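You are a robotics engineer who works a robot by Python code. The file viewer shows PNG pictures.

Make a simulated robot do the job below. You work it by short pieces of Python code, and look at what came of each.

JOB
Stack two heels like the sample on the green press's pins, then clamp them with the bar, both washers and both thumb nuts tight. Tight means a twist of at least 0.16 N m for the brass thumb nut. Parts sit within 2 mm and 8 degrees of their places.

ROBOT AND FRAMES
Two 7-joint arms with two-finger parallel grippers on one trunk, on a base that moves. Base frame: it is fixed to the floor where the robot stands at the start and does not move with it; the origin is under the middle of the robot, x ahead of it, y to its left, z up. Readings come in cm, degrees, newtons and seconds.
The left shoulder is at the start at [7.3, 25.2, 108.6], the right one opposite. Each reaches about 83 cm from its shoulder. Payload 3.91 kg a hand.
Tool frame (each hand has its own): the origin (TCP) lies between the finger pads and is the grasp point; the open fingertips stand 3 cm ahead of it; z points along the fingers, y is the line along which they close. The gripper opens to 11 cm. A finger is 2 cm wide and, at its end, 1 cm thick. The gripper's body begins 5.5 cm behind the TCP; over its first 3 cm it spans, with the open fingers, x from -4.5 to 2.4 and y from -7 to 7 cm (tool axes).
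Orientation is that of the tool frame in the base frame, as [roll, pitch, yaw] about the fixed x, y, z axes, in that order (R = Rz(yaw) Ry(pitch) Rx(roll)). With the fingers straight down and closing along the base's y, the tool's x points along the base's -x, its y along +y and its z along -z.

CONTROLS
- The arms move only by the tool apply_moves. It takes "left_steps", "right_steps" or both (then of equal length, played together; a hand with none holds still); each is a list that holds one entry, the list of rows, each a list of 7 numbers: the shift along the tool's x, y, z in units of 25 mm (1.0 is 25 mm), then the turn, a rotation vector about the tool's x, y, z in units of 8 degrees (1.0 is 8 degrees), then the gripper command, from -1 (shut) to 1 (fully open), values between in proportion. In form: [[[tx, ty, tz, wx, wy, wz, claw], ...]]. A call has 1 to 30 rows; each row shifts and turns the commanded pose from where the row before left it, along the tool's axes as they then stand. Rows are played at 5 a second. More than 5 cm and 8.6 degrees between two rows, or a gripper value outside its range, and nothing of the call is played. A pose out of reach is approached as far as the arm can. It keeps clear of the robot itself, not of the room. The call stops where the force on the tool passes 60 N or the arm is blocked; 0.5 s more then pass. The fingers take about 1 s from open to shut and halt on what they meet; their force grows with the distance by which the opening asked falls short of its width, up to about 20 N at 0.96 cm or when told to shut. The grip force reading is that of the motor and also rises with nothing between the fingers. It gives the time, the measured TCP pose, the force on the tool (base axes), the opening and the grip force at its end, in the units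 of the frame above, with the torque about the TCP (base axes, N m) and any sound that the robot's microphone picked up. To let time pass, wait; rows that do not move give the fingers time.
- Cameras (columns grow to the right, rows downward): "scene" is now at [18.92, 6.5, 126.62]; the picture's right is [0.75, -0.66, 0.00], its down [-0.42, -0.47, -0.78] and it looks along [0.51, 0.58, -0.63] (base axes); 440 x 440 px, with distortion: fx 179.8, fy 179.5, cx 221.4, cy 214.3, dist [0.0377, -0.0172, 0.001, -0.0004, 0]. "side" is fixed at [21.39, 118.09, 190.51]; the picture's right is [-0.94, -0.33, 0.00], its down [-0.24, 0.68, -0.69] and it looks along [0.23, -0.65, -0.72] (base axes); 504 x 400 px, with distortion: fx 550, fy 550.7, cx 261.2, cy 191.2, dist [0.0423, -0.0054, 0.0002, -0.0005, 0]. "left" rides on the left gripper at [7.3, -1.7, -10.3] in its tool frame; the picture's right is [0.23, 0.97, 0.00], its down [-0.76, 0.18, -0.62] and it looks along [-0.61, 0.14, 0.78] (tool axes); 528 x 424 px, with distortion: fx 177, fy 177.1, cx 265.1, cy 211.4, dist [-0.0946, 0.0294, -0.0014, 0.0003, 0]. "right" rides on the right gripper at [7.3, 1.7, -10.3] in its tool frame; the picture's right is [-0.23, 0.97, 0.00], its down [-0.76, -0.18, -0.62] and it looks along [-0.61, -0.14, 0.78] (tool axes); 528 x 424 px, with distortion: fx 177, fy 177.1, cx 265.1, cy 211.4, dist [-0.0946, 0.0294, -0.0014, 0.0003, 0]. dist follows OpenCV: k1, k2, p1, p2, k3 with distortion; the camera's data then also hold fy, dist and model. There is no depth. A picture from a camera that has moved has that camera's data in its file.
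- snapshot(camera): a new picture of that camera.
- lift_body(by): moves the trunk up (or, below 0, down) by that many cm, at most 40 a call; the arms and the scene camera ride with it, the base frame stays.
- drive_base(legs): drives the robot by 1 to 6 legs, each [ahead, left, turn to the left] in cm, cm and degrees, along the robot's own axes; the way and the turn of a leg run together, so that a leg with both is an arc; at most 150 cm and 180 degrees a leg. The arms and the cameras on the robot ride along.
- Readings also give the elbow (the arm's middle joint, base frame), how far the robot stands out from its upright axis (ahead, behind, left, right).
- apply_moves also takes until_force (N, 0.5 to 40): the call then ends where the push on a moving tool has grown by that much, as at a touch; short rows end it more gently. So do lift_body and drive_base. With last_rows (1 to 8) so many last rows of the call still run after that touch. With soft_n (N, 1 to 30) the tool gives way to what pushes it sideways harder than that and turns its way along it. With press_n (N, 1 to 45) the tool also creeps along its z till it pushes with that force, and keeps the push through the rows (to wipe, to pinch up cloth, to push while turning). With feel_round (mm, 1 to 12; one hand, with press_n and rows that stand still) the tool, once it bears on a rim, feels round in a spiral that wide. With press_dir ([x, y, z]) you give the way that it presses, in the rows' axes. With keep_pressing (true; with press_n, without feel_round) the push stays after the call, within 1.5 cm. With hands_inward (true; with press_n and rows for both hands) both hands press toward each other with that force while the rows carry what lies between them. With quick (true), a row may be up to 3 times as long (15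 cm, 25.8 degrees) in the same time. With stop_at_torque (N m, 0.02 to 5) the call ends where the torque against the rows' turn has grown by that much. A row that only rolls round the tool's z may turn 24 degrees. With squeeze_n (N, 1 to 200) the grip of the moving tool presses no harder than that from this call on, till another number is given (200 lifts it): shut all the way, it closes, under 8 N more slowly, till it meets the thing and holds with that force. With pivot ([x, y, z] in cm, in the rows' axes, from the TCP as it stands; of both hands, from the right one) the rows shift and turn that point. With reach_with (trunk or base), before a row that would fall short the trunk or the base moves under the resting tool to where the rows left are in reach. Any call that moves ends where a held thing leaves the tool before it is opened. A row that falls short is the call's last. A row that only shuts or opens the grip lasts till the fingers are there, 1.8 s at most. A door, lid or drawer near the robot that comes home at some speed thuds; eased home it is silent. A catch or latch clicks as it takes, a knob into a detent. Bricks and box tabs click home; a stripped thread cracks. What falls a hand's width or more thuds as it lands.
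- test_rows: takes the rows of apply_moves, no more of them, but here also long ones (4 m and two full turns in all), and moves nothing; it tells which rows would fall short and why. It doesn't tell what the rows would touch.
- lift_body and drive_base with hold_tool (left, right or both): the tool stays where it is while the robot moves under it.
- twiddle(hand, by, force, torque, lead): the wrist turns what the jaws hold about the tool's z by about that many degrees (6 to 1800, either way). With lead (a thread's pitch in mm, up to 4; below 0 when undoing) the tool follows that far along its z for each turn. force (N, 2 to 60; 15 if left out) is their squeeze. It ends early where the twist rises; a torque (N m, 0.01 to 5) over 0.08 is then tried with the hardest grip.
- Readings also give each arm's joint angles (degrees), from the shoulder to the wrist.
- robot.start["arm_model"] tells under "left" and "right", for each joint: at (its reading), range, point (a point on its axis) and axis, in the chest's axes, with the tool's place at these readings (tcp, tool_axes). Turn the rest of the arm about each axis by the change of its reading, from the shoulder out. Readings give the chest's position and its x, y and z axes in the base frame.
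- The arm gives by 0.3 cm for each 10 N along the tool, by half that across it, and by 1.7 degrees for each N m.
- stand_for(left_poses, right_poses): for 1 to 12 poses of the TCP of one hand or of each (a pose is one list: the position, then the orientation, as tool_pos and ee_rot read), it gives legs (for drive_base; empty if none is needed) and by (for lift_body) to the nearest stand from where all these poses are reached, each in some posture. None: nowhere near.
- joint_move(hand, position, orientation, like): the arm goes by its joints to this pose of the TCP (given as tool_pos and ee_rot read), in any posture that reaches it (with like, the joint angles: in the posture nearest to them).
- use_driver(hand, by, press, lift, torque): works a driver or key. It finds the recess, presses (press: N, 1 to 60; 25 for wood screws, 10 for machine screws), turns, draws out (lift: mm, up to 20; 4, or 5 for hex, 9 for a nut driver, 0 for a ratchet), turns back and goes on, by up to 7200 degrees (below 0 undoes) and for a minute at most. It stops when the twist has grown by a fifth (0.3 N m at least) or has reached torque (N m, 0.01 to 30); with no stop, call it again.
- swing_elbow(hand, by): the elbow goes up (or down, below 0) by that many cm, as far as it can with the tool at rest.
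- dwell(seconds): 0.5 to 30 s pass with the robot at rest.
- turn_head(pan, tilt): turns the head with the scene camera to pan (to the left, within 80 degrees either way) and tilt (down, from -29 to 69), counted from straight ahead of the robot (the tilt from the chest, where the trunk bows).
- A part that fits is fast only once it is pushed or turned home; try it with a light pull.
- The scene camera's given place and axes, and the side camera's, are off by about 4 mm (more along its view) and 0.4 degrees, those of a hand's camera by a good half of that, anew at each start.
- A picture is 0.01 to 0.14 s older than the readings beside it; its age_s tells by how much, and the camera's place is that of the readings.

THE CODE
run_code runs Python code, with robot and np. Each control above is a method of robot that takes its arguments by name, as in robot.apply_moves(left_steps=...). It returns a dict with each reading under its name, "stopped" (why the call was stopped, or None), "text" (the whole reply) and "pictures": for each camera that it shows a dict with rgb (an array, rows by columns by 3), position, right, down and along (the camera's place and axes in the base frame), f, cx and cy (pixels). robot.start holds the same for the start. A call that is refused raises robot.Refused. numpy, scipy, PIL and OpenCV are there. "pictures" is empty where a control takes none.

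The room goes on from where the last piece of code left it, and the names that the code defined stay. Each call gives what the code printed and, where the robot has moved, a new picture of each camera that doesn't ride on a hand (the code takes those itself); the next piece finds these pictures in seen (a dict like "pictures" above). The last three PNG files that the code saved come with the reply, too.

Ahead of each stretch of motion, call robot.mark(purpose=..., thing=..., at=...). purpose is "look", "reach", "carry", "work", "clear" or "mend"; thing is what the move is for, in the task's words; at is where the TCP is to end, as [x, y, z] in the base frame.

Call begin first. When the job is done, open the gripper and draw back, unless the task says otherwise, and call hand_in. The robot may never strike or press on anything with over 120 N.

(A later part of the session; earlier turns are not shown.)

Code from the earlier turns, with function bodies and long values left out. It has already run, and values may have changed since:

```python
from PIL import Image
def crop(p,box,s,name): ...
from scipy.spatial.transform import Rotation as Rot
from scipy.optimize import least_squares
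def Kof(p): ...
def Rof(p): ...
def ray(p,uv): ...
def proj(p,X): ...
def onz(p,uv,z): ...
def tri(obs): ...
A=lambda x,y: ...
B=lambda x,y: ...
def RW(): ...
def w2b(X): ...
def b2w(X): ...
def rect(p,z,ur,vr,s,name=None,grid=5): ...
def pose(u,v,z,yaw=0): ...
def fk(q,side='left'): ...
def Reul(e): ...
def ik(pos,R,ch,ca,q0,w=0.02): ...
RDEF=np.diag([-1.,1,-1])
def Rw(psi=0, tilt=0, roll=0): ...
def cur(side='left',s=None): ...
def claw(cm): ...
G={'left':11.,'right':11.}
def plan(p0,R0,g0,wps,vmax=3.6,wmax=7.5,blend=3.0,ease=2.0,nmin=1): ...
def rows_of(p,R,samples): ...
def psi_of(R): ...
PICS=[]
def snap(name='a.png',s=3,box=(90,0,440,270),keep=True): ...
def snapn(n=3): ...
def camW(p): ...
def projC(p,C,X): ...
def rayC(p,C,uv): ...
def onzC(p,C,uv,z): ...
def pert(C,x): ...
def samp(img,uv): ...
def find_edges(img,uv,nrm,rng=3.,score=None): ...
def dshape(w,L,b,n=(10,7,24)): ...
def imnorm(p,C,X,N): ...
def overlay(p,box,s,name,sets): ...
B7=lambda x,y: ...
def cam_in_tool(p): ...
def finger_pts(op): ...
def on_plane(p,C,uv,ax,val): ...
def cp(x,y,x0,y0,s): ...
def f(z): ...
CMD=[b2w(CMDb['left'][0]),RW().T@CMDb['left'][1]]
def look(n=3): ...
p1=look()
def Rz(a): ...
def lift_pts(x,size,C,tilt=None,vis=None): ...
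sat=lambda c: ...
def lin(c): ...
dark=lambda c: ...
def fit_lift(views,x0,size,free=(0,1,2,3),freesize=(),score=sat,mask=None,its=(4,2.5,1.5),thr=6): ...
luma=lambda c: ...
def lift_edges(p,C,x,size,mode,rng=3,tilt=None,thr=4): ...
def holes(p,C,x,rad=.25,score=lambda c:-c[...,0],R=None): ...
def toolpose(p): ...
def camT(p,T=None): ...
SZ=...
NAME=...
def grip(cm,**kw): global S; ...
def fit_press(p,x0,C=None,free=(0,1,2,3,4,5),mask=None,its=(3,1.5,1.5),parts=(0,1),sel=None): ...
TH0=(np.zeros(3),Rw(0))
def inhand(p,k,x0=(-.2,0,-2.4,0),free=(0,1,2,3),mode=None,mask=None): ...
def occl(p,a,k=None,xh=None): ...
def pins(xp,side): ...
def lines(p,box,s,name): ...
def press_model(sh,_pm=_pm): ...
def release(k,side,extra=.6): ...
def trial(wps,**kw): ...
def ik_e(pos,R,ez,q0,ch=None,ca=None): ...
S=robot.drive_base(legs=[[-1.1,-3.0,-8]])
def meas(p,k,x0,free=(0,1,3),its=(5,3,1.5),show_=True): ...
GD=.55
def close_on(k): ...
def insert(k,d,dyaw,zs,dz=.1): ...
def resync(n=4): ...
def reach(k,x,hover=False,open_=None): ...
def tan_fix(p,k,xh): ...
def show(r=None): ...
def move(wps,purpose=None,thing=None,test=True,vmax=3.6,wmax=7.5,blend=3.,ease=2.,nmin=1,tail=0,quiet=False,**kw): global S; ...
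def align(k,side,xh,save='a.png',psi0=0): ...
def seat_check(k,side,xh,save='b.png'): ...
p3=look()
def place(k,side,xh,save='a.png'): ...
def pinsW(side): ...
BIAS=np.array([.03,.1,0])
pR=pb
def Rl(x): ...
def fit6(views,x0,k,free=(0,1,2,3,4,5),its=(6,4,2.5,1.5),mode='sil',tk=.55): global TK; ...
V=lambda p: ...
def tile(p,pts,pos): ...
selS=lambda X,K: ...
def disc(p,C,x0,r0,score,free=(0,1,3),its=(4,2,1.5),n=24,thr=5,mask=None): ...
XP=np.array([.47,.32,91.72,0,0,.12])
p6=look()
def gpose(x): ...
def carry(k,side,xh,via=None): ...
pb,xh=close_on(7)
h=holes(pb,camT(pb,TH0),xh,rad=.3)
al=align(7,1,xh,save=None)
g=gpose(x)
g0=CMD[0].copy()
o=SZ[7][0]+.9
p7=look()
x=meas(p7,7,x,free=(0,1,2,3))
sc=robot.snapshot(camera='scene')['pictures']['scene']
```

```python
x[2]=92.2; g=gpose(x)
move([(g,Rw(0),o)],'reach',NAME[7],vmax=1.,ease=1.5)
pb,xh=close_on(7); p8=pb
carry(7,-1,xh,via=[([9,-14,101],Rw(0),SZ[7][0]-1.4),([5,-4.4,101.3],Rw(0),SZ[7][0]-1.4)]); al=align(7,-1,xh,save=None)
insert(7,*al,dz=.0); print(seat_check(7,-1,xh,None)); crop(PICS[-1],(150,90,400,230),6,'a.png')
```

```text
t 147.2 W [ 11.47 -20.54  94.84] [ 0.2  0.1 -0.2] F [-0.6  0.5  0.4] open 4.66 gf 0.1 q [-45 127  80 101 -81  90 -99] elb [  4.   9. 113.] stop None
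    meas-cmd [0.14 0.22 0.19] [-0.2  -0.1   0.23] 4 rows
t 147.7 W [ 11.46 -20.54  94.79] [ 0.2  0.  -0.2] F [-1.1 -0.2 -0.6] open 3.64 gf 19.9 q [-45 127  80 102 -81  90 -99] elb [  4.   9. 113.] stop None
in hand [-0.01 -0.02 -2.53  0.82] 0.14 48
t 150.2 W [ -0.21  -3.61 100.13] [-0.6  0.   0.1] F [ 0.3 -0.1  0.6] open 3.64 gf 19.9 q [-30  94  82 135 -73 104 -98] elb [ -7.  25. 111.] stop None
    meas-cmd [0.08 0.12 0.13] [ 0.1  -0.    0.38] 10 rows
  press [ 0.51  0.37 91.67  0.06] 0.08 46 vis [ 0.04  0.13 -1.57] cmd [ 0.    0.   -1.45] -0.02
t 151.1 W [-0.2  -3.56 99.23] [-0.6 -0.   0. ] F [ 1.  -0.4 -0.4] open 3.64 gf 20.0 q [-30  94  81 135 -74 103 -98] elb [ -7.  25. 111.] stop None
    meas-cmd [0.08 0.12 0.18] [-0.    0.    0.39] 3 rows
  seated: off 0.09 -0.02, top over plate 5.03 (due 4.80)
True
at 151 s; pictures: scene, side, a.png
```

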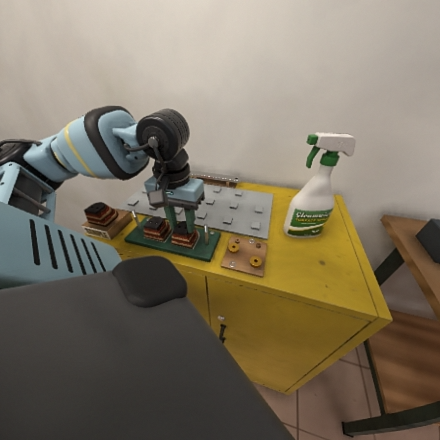

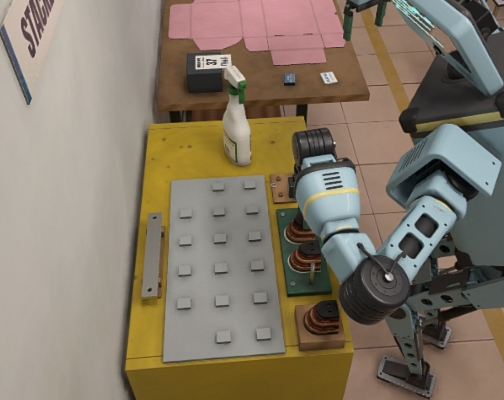

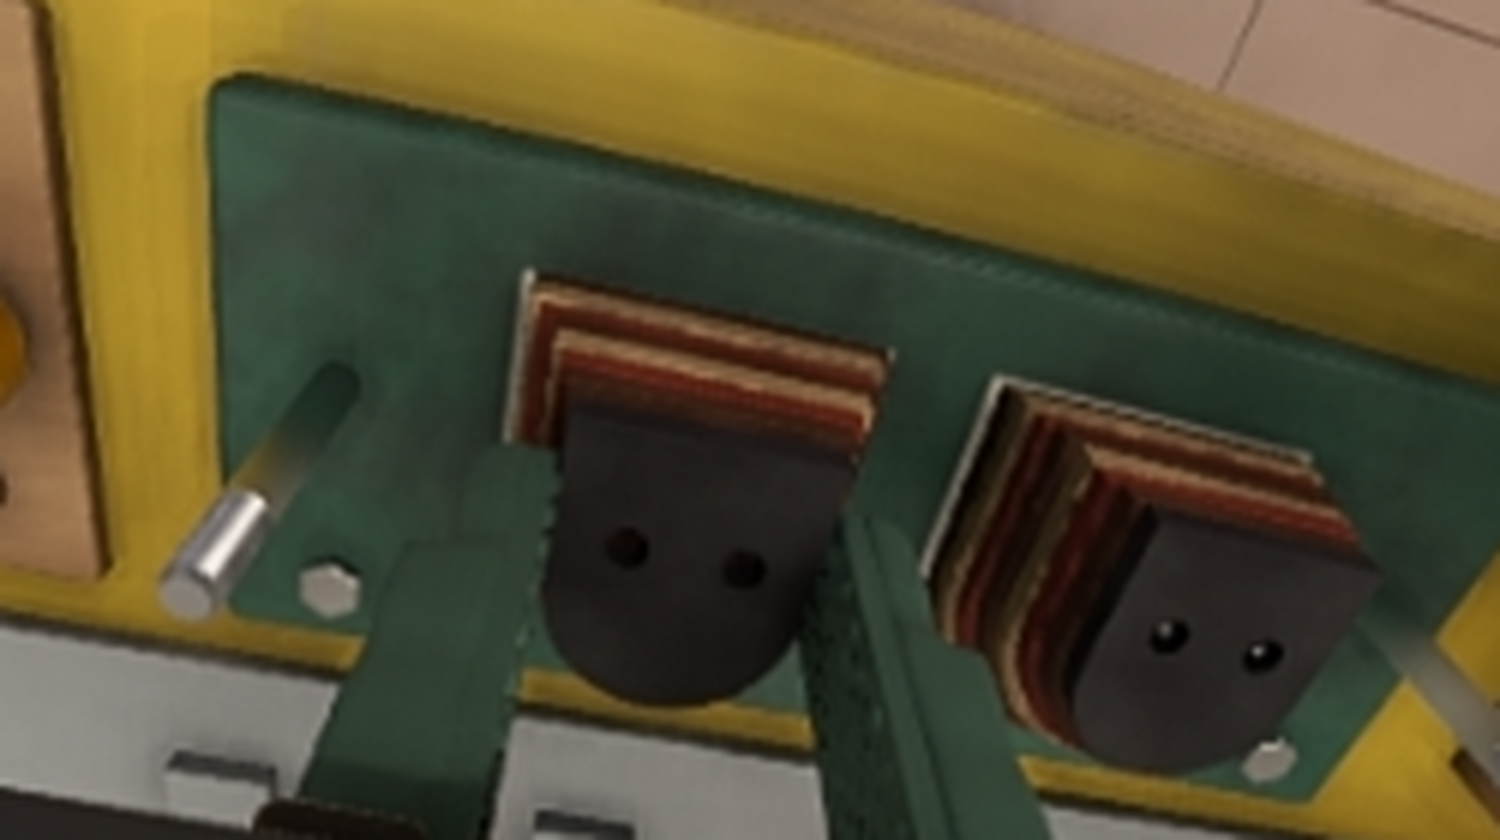

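```python
move([(CMD[0]+[-.07,0,-.17],CMD[1],G['left'])],'carry',NAME[7],ease=.5)
release(7,-1)
p=look(); crop(p,(150,90,400,230),6,'a.png')
crop(p6,(0,0,400,300),4,'b.png')
crop(p3,(60,160,400,290),5,'c.png')
```

```text
t 151.6 W [-0.18 -3.68 99.08] [-0.6  0.   0.1] F [-0.9  0.1  0.7] open 3.64 gf 19.9 q [-30  94  81 135 -74 102 -98] elb [ -7.  26. 111.] stop None
    meas-cmd [0.18 0.   0.2 ] [ 0.1  -0.    0.39] 1 rows
t 152.2 W [-0.18 -3.69 99.07] [-0.6  0.   0.1] F [-0.9  0.1  0.1] open 4.3 gf 0.1 q [-30  94  81 135 -74 102 -98] elb [ -7.  26. 111.] stop None
at 152 s; pictures: scene, side, a.png, b.png, c.png
```

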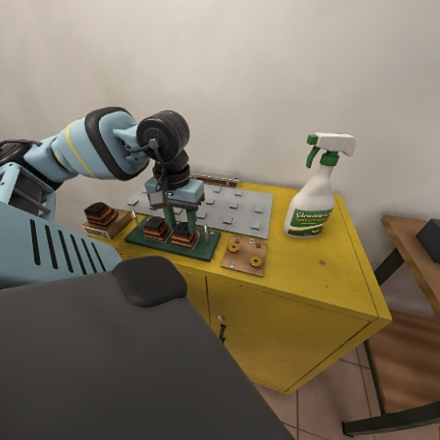

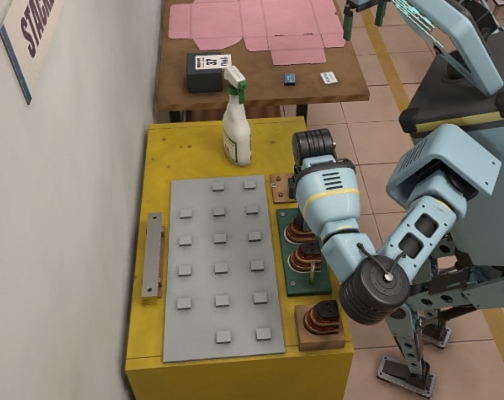

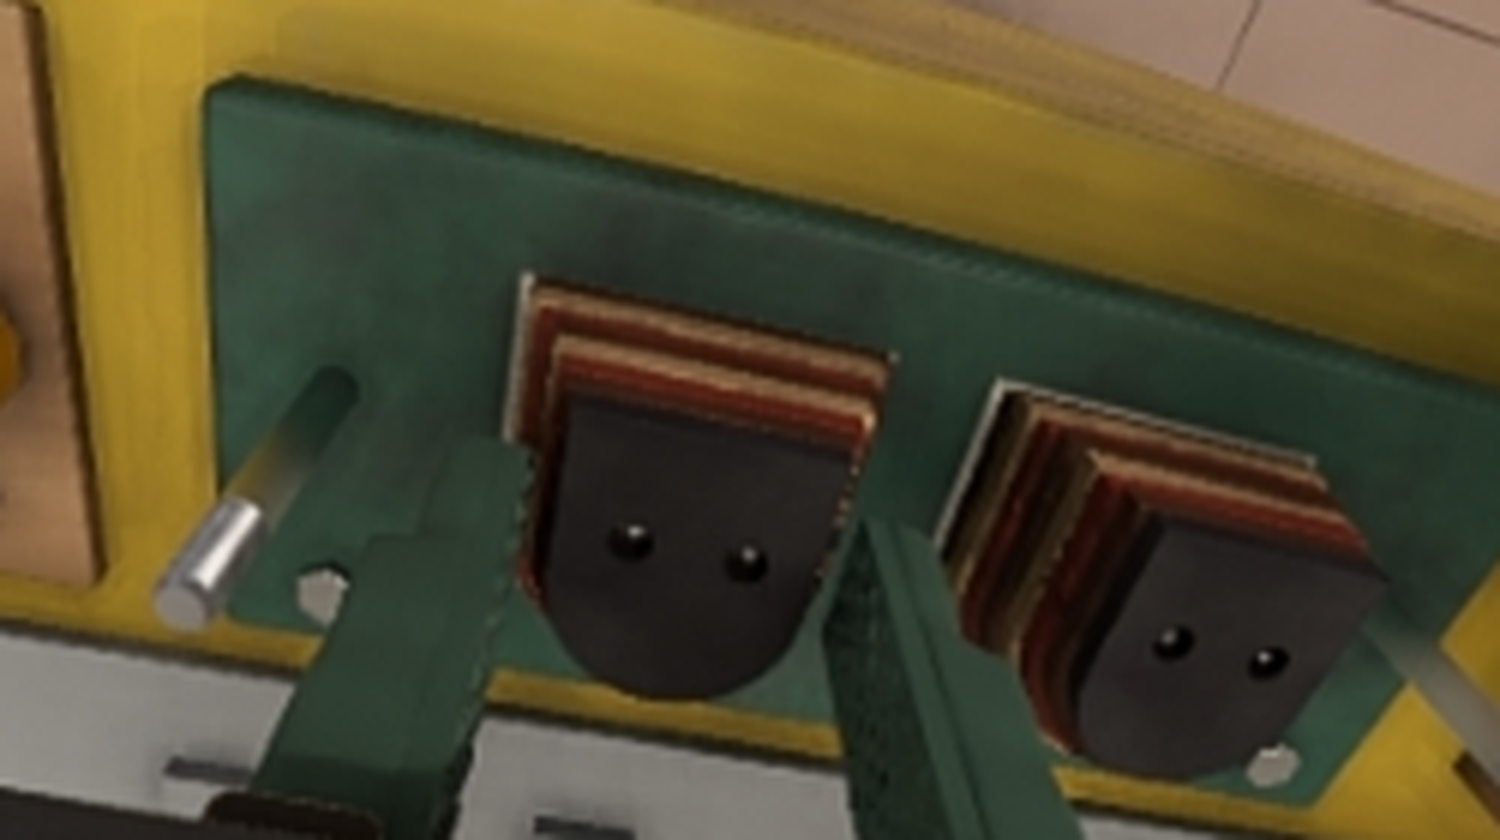

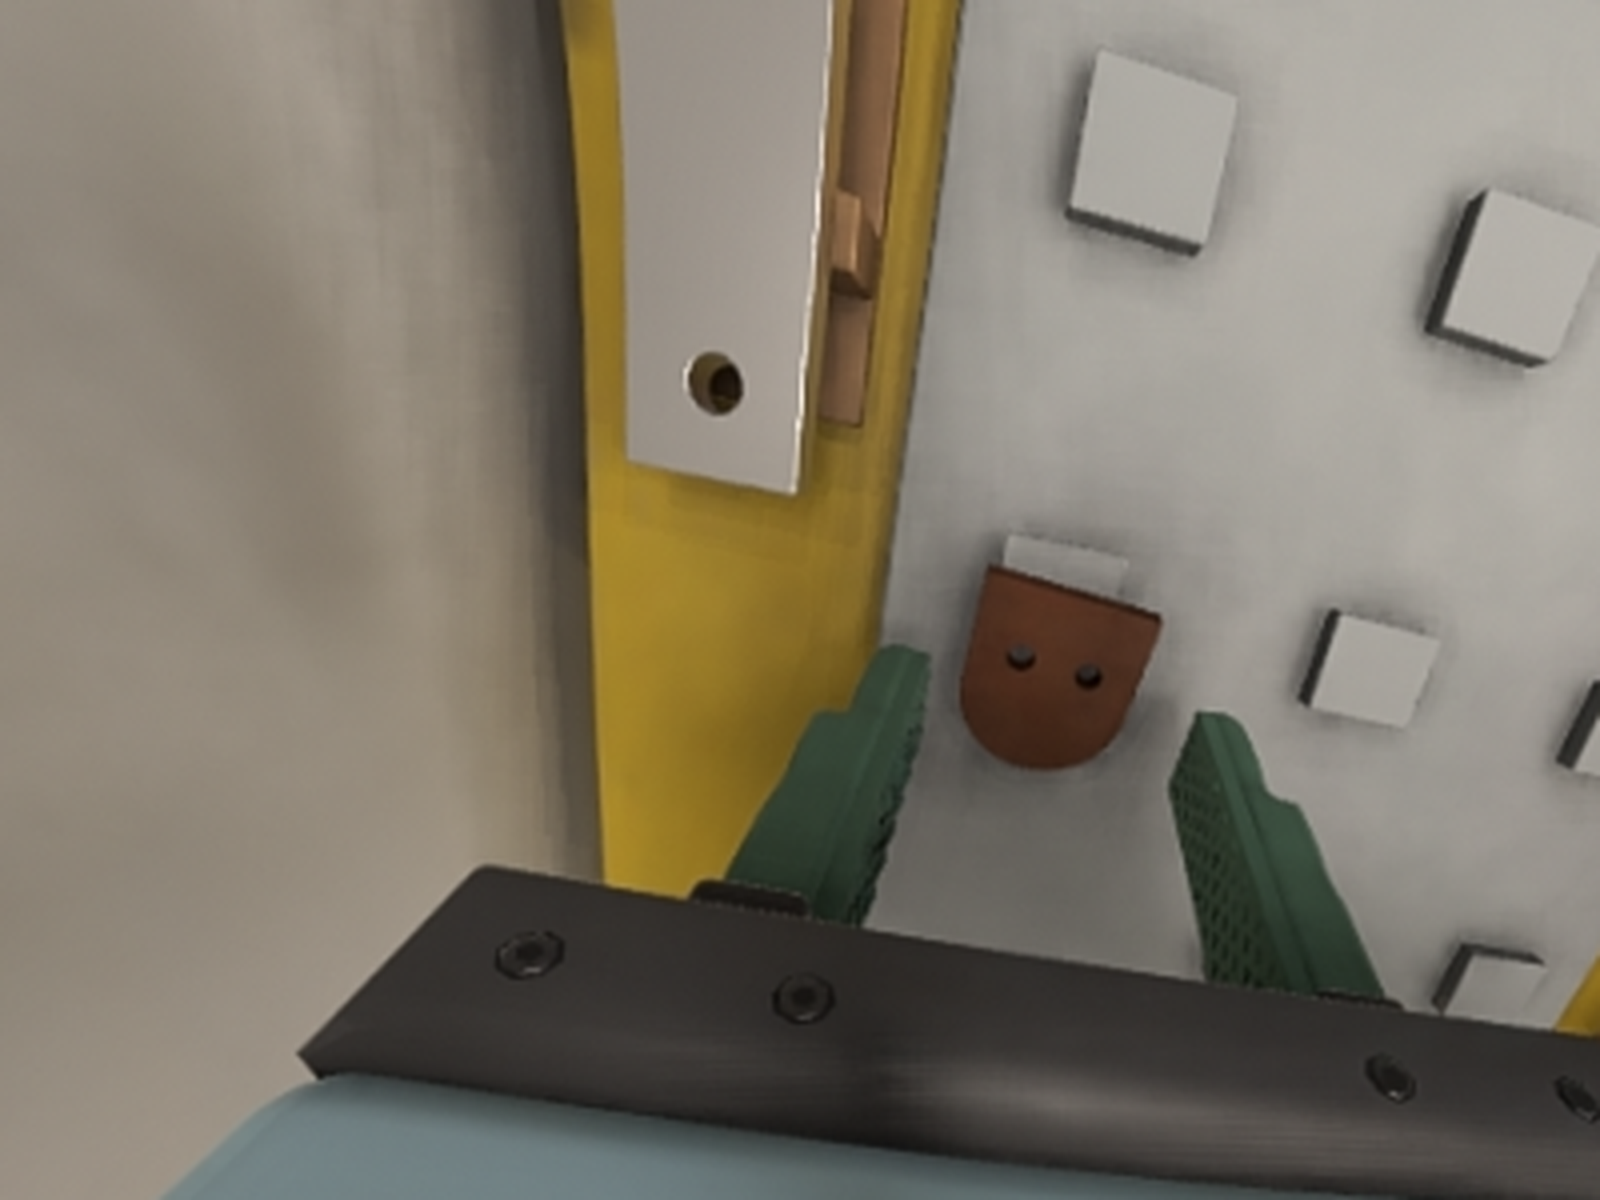

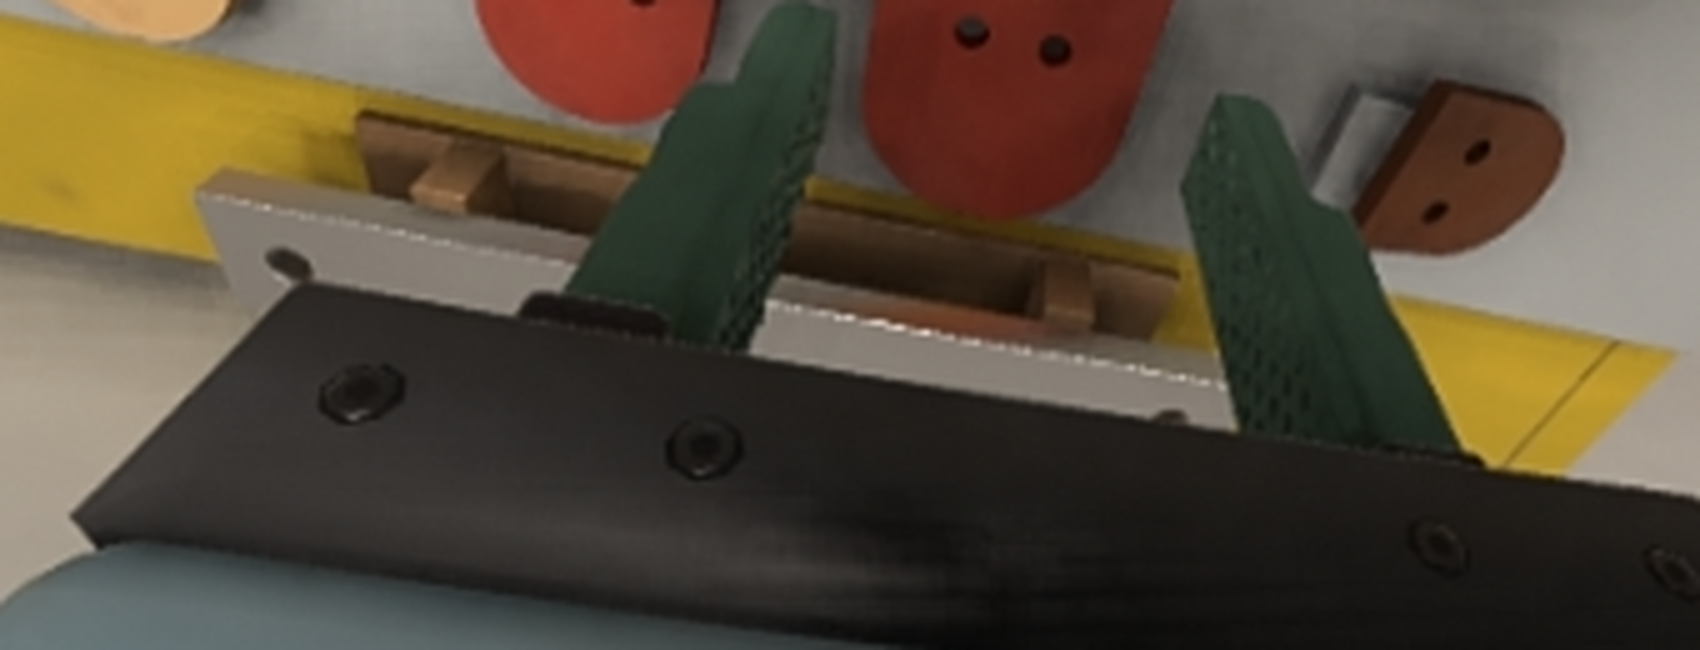

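```python
def triW(obs):
    A=np.zeros((3,3));b=np.zeros(3)
    for p,uv in obs:
        C=camT(p); d=rayC(p,C,uv)[0]; M=np.eye(3)-np.outer(d,d); A+=M; b+=M@C[0]
    X=np.linalg.solve(A,b); return X,[np.round(projC(p,camT(p),X)[0]-uv,1) for p,uv in obs]
c6=lambda x,y:cp(x,y,0,0,4); c3=lambda x,y:cp(x,y,60,160,5); cR=lambda x,y:cp(x,y,0,40,3)
print('LF top corner',*triW([(p6,c6(797,492)),(pR,cR(1204,625))]))
print('L hole',*triW([(p6,c6(715,382)),(p3,c3(1168,421))]))
for z in (93.8,94.2,94.6): print(z,'holes',onzC(p6,camT(p6),c6(715,382),z),onzC(p3,camT(p3),c3(288,263),z),'corners',onzC(p6,camT(p6),[c6(797,492),c6(628,458)],z).ravel(),onzC(p3,camT(p3),c3(196,193),z))
print('cab back edge',onzC(p6,camT(p6),[c6(588,480),c6(603,860)],90.5).ravel(),onzC(p3,camT(p3),c3(100,242),90.5))
print('rest post',*triW([(p6,c6(858,195)),(p3,c3(1092,293))]))
crop(p1,(300,130,460,230),9,'a.png'); crop(p3,(420,100,528,220),9,'b.png')
```

```text
LF top corner [33.22 11.91 93.36] [array([0.5, 0.4]), array([-0.3,  0.3])]
L hole [34.87 10.32 93.44] [array([0.2, 0.3]), array([-0.1,  0.1])]
93.8 holes [[34.75 10.34 93.8 ]] [[34.51 -9.55 93.8 ]] corners [33.14 11.88 93.8  36.28 11.89 93.8 ] [[ 32.99 -10.97  93.8 ]]
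94.2 holes [[34.59 10.37 94.2 ]] [[34.08 -9.19 94.2 ]] corners [33.02 11.87 94.2  36.08 11.88 94.2 ] [[ 32.61 -10.56  94.2 ]]
94.6 holes [[34.43 10.4  94.6 ]] [[33.65 -8.82 94.6 ]] corners [32.91 11.86 94.6  35.88 11.87 94.6 ] [[ 32.22 -10.16  94.6 ]]
cab back edge [38.84 12.6  90.5  38.83 22.45 90.5 ] [[ 38.57 -17.55  90.5 ]]
rest post [32.37  7.24 92.88] [array([5.4, 8.7]), array([-4. ,  3.1])]
at 152 s; pictures: a.png, b.png
```

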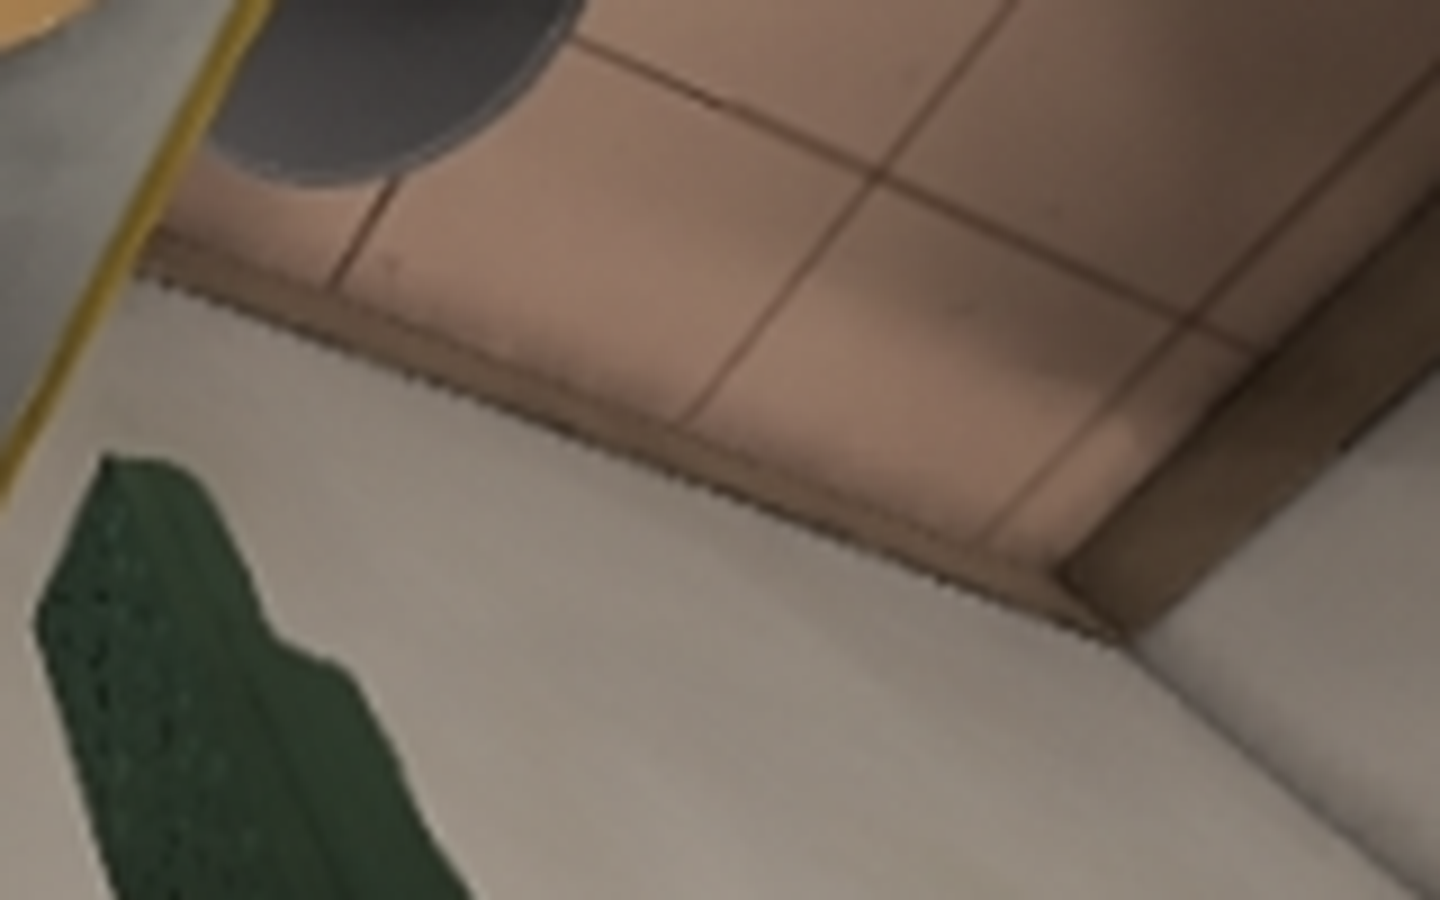

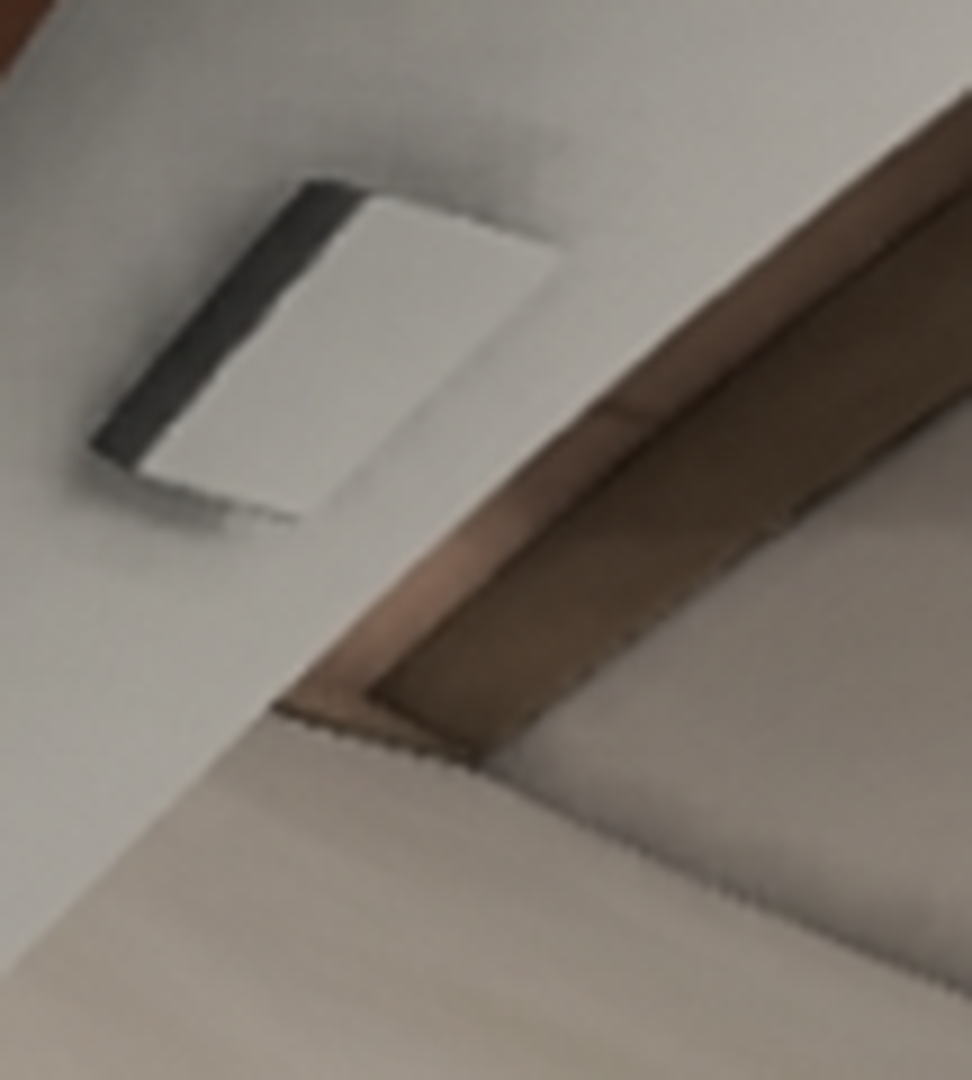

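```python
c1=lambda x,y:cp(x,y,300,130,9); c3b=lambda x,y:cp(x,y,420,100,9)
print('skirting foot',onzC(p1,camT(p1),[c1(333,290),c1(685,425),c1(1057,572)],0),onzC(p3,camT(p3),c3b(367,695),0))
for h in (8,10): print('skirting top/wall',h,onzC(p1,camT(p1),[c1(330,345),c1(680,482),c1(1130,650)],h),onzC(p3,camT(p3),c3b(480,772),h))
g0=CMD[0].copy()
for tl in (0,8,12,16):
    R=Rw(90,tl); zt=R[:,2]; tip=np.array([34.87,.3,92.6]); g=tip-3*zt
    far=g+R@[0,-6.2,-5.5]
    print(tl,g,'rail end u',(g+R@[0,-6.2,-5.5])[0].round(2),(g+R@[0,6.2,-5.5])[0].round(2),trial([([g0[0],g0[1],101.8],CMD[1],4.3),([8,-3,102.3],Rw(15),4.5),(g-5*zt,R,4.5),(g,R,4.5)],blend=2.2,vmax=3.2))
```

```text
skirting foot [[ 38.61  77.58   0.  ]
 [ 38.31 110.48   0.  ]
 [ 38.03 151.97   0.  ]] [[ 38.8  152.17   0.  ]]
skirting top/wall 8 [[ 40.13  75.26   8.  ]
 [ 40.29 106.64   8.  ]
 [ 39.65 154.95   8.  ]] [[ 40.39 155.83   8.  ]]
skirting top/wall 10 [[ 39.55  74.14  10.  ]
 [ 39.71 104.89  10.  ]
 [ 39.09 152.25  10.  ]] [[ 39.98 152.76  10.  ]]
0 [34.87  0.3  95.6 ] rail end u 41.07 28.67 (17, 'every row is in reach')
8 [34.45  0.3  95.57] rail end u 39.83 27.55 (17, 'every row is in reach')
12 [34.25  0.3  95.53] rail end u 39.17 27.04 (17, 'every row is in reach')
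16 [34.04  0.3  95.48] rail end u 38.49 26.57 (18, 'every row is in reach')
at 152 s; pictures: scene, side
```

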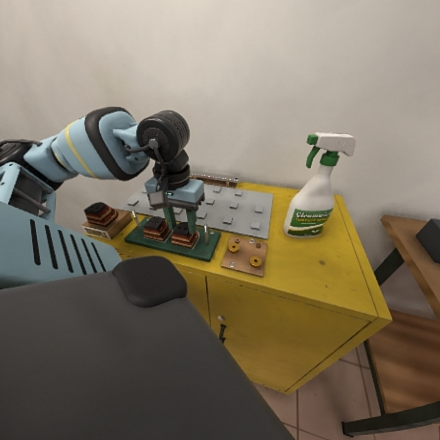

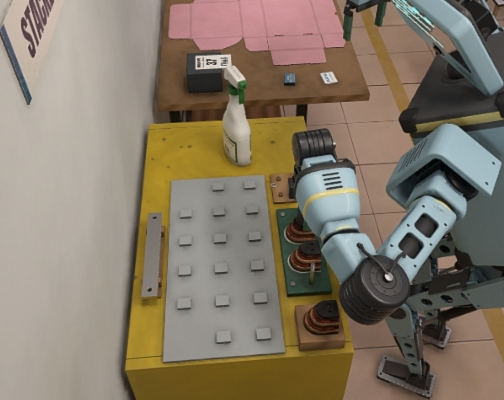

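```python
C=camT(p3); d=rayC(p3,C,c3(222,171))[0]; top=onzC(p3,C,c3(196,193),93.48)[0]; tt=np.dot(top[:2]-C[0][:2],d[:2])/np.dot(d[:2],d[:2]); print('bar corner top',top,'bottom',C[0]+tt*d)
TB=15; RB=Rw(90,TB); zt=RB[:,2]; cb=np.array([34.85,.2,93.0]); gb=cb-2.3*zt
g0=CMD[0].copy()
wps=[([g0[0],g0[1],101.8],CMD[1],4.3),([8,-3,102.3],Rw(15),4.7),(gb-6*zt,RB,4.7),(gb-3.2*zt,RB,4.7)]
Rc=Rw(90,TB); gp=np.array([.47,.32,97.0])-2.3*zt
print(trial(wps+[(gb,RB,4.7),(gb-5*zt,RB,4.7),(gp+[6,0,4],RB,4.7),(gp+[0,0,3],RB,4.7),(gp,RB,4.7)],blend=1,vmax=4.5,wmax=8.5,ease=.5))
move(wps,'reach','bar',blend=2.2,vmax=3.2,ease=2.5)
p9=look(); crop(p9,(60,0,460,300),4,'a.png')
```

```text
bar corner top [ 33.3  -11.3   93.48] bottom [ 33.28 -11.31  92.68]
(22, 'left hand would fall short: row 22 (row 22: joint 4 at its end (1 is at the shoulder); short by 0.6 cm and 0.0 degrees; the last pose is in reach with the trunk moved by -5.0 cm; with reach_with the robot looks for a place from which the rows are in reach)')
t 156.1 W [33.66  0.33 98.54] [90.2 15.1  0.1] F [0.  0.5 0.4] open 4.76 gf 0.0 q [-43 118  80  64 -93  84 -57] elb [  1.  14. 113.] stop None
    meas-cmd [0.23 0.13 0.23] [ 0.   -0.1   0.23] 17 rows
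at 156 s; pictures: scene, side, a.png
```

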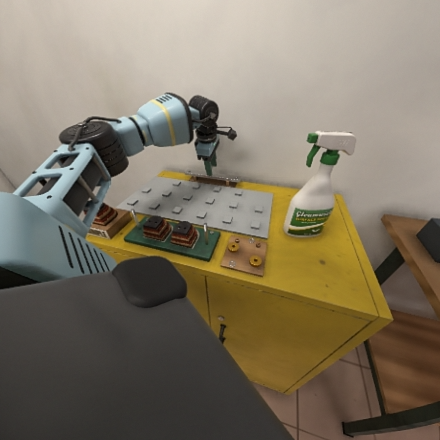

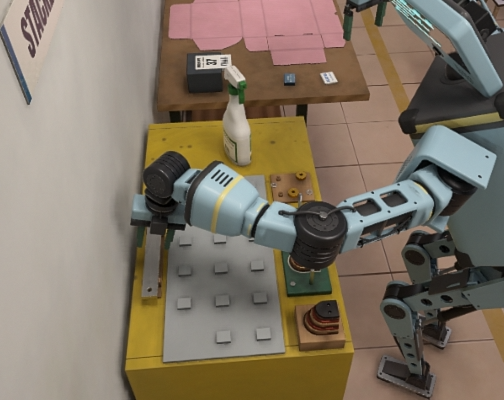

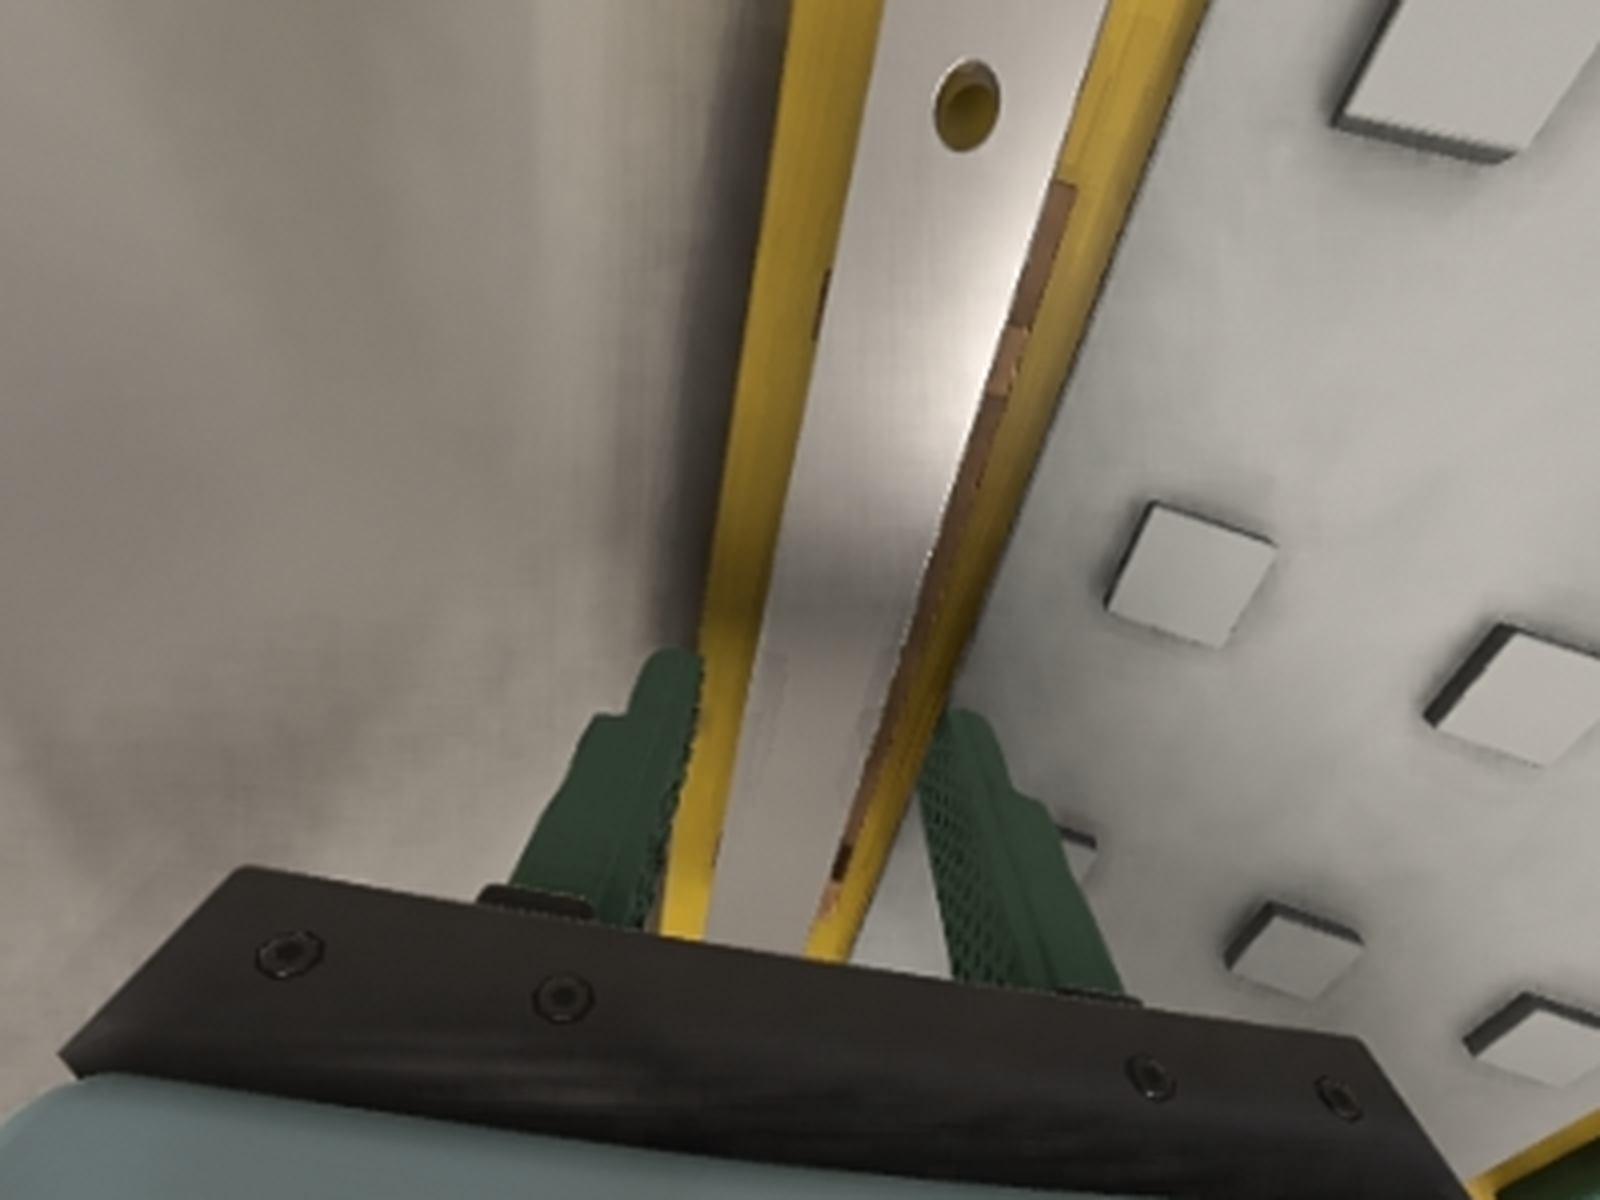

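```python
def bar_model(hw,hr):
    t=np.arange(-11,11.1,.5); a=np.linspace(0,2*np.pi,20,endpoint=False); n=len(t)
    X=np.r_[np.c_[np.full(n,hw),t,0*t],np.c_[np.full(n,-hw),t,0*t],np.c_[hr*np.cos(a),-10+hr*np.sin(a),0*a]]
    N=np.r_[np.tile([1.,0,0],(n,1)),np.tile([-1.,0,0],(n,1)),-np.c_[np.cos(a),np.sin(a),0*a]]
    return X,N,np.r_[[0]*(2*n),[1]*20]
def fit_bar(p,C,x0,free=(0,1,2,5),its=(5,3,1.5),score=lambda c:c[...,2],thr=8):
    x=np.array(x0,float); free=list(free)
    def W(x):
        X,N,K=bar_model(x[6],x[7]); R=Rot.from_rotvec(np.radians(x[3:6])).as_matrix(); return X@R.T+x[:3],N@R.T,K
    for rng in its:
        X,N,K=W(x); a,n=imnorm(p,C,X,N); e,st=find_edges(p['rgbf'],a,n,rng,score)
        ok=(st>thr)&occl(p,a)&(a[:,1]>2)&(((X-C[0])@C[1][2])>1)
        def f(z):
            x_=x.copy(); x_[free]=z; return ((projC(p,C,W(x_)[0])-e)*n).sum(1)[ok]
        s=least_squares(f,x[free],loss='cauchy',f_scale=.3); x[free]=s.x
    return x,np.median(abs(s.fun)),(ok&(K==0)).sum(),(ok&(K==1)).sum(),e[ok]
xb,m,n0,n1,e=fit_bar(p9,camT(p9),[34.87,.3,93.48,0,0,0,1.6,.47],free=(0,1,5,6,7)); print(xb,m,n0,n1)
xb2,m,n0,n1,e=fit_bar(p9,camT(p9),np.r_[xb[:6],1.6,xb[7]],free=(0,1,2,3,5,7)); print(xb2,m,n0,n1)
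print(toolpose(p9)[0],CMD[0])
h,m_,n_,_=disc(p6,camT(p6),[34.87,10.32,93.48],.47,lambda c:-c[...,2]); print('left hole',h,m_)
overlay(p9,(150,0,400,260),4,'a.png',[(e,(255,0,0))])
```

```text
[34.75  0.3  93.48  0.    0.   -0.03  1.6   0.5 ] 0.1191555621686936 75 20
[34.74  0.28 93.57  0.99  0.    0.14  1.6   0.51] 0.09433581908655317 75 20
[33.51  0.24 98.44] [33.43  0.2  98.31]
left hole [34.87 10.34 93.48  0.49] 0.06393417426844214
at 156 s; pictures: a.png
```

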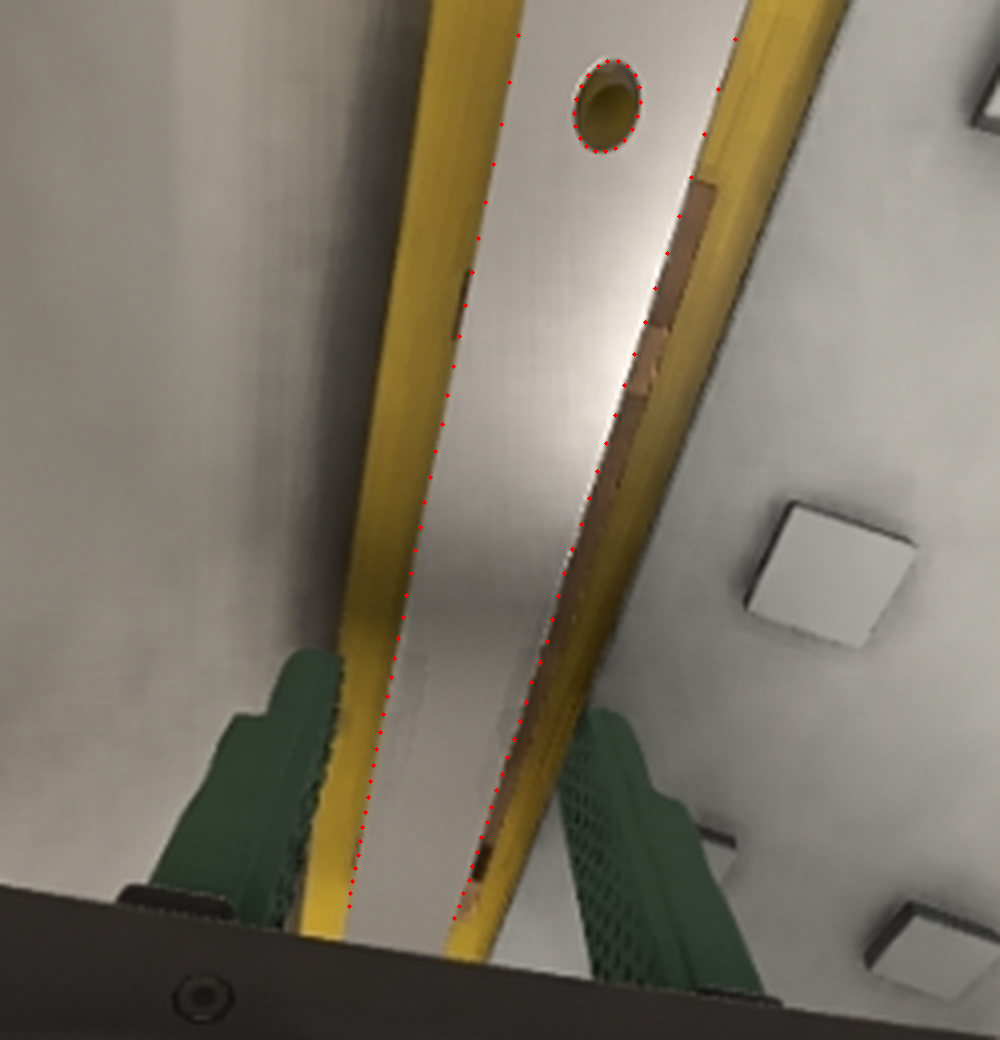

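```python
gb=np.array([34.75,.2,93.08])-2.3*zt-np.array([.12,.08,.18])
move([(gb-1.8*zt,RB,4.7),(gb,RB,4.7)],'reach','bar',vmax=.5,ease=1,blend=.5,until_force=6)
pa=look(); xa,m,n0,n1,e=fit_bar(pa,camT(pa),xb,free=(0,1,2,5)); print(xa,m,n0,n1)
assert not S['stopped']
robot.mark(purpose='reach',thing='bar',at=[float(v) for v in np.round(w2b(CMD[0]),1)]); grip(1.5)
print(S['left_ft_torque'])
pb=look(); xb1,m,n0,n1,e=fit_bar(pb,camT(pb),xa,free=(0,1,2,5)); print(xb1,m,n0,n1)
im=Image.new('RGB',(1600,1000)); im.paste(crop(pa,(190,0,390,250),4,'a.png'),(0,0)); im.paste(crop(pb,(190,0,390,250),4,'a.png'),(800,0)); im.save('a.png')
```

```text
t 158.0 W [34.1   0.49 95.29] [90.1 15.   0. ] F [0.3 0.1 0.1] open 4.76 gf 0.1 q [-46 118  78  63 -93  80 -57] elb [  2.  14. 112.] stop None
    meas-cmd [0.06 0.37 0.17] [-0.   -0.    0.13] 8 rows
[34.65  0.27 93.47  0.    0.   -0.07  1.6   0.5 ] 0.14660364061354703 59 12
t 158.6 W [34.11  0.5  95.3 ] [90.1 15.1  0. ] F [-0.2  0.1  1.1] open 3.33 gf 20.0 q [-46 118  78  63 -93  80 -57] elb [  2.  14. 112.] stop None
[0.03, -0.08, 0.0]
[34.6   0.25 93.47  0.    0.   -0.01  1.6   0.5 ] 0.1325737477491203 37 12
at 159 s; pictures: scene, side, a.png
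```

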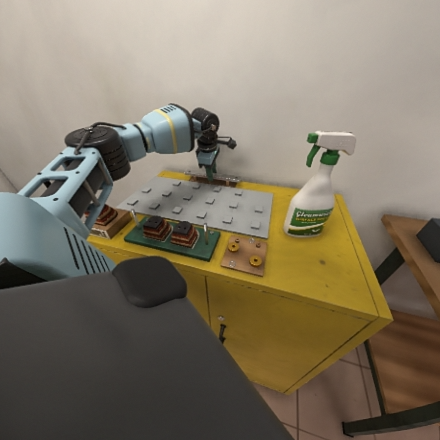

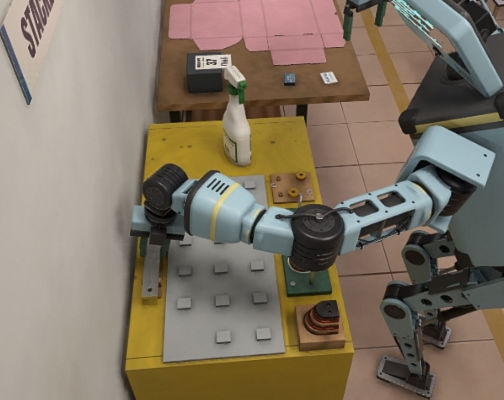

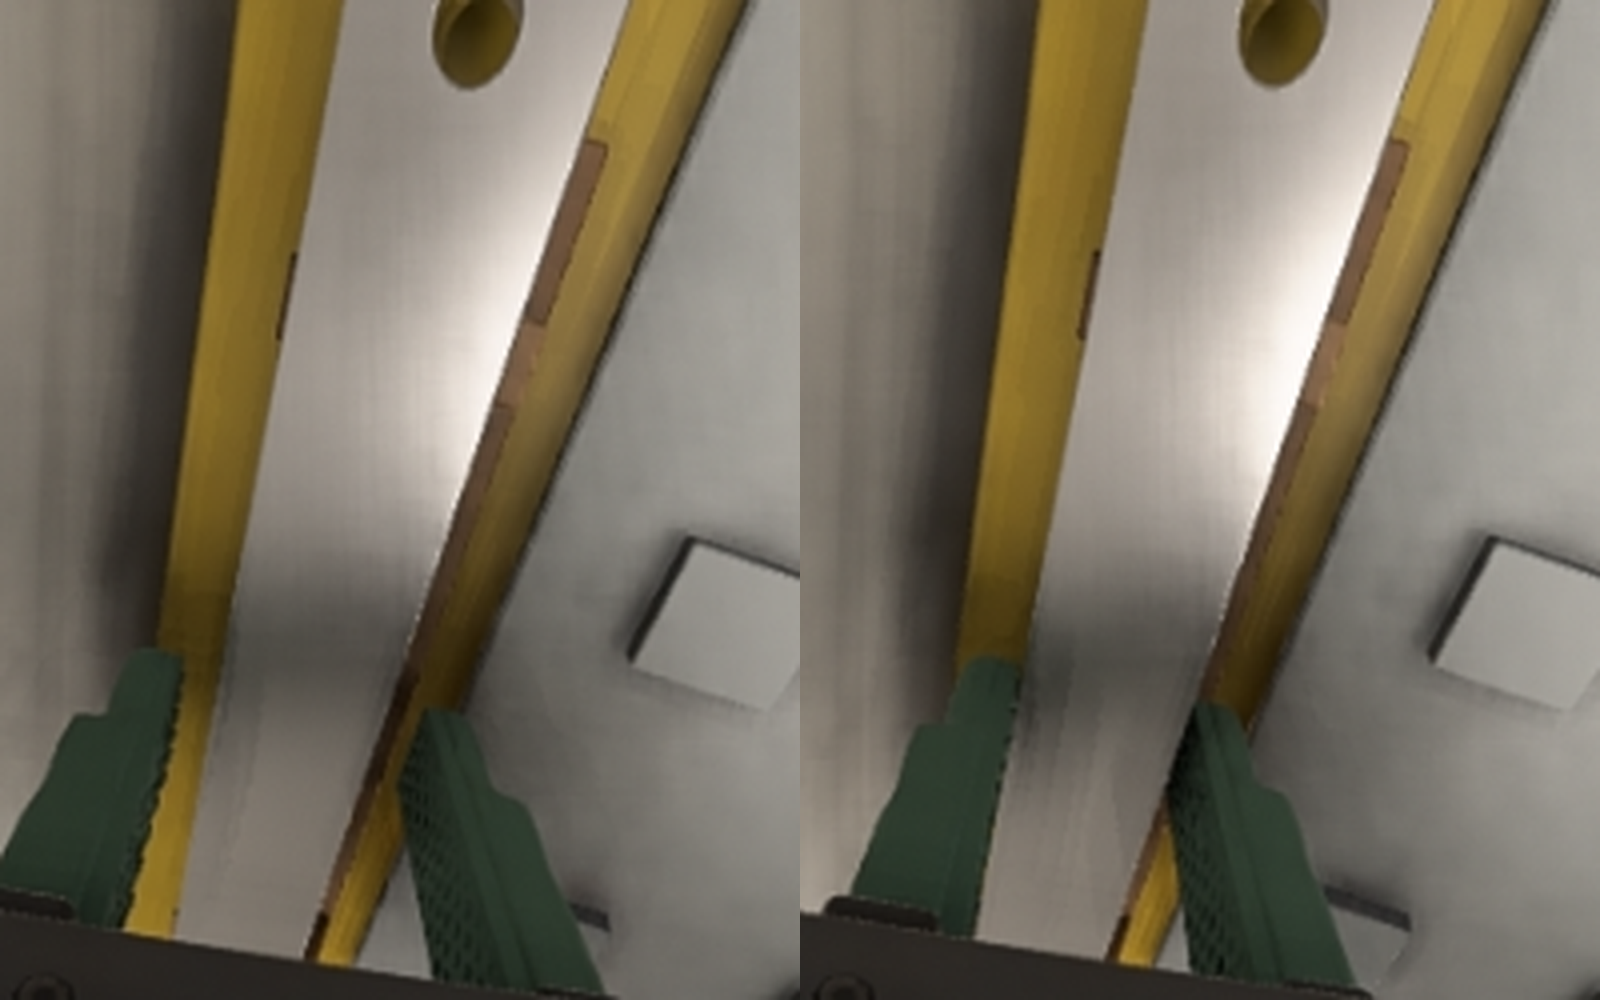

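```python
T=toolpose(pb); bar_t=T[1].T@(xb1[:3]-T[0]); bar_R=T[1].T@Rot.from_rotvec(np.radians(xb1[3:6])).as_matrix(); print('bar in tool',bar_t)
g=CMD[0].copy(); OFF=np.array([.08,.15,.13])
def bar_tcp(tl,ztop): R=Rw(90,tl); return np.array([XP[0],XP[1],ztop])-R@bar_t-OFF,R
for tl in (15,13,12,11,10):
    h_,R_=bar_tcp(tl,100.3); e_,_=bar_tcp(tl,97.2)
    print(tl,trial([(g-5*zt,RB,1.5),(h_+[6,0,.8],R_,1.5),(h_,R_,1.5),(e_,R_,1.5)],blend=2,vmax=2.6,ease=2))
```

```text
bar in tool [ 0.04 -0.09  1.87]
15 (18, 'left hand would fall short: row 17 (row 17: joint 4 at its end (1 is at the shoulder); short by 0.8 cm and 0.0 degrees; the last pose is in reach with the trunk moved by -5.0 cm; with reach_with the robot looks for a place from which the rows are in reach)')
13 (18, 'every row is in reach')
12 (18, 'every row is in reach')
11 (18, 'every row is in reach')
10 (18, 'every row is in reach')
at 159 s; pictures: scene, side
```

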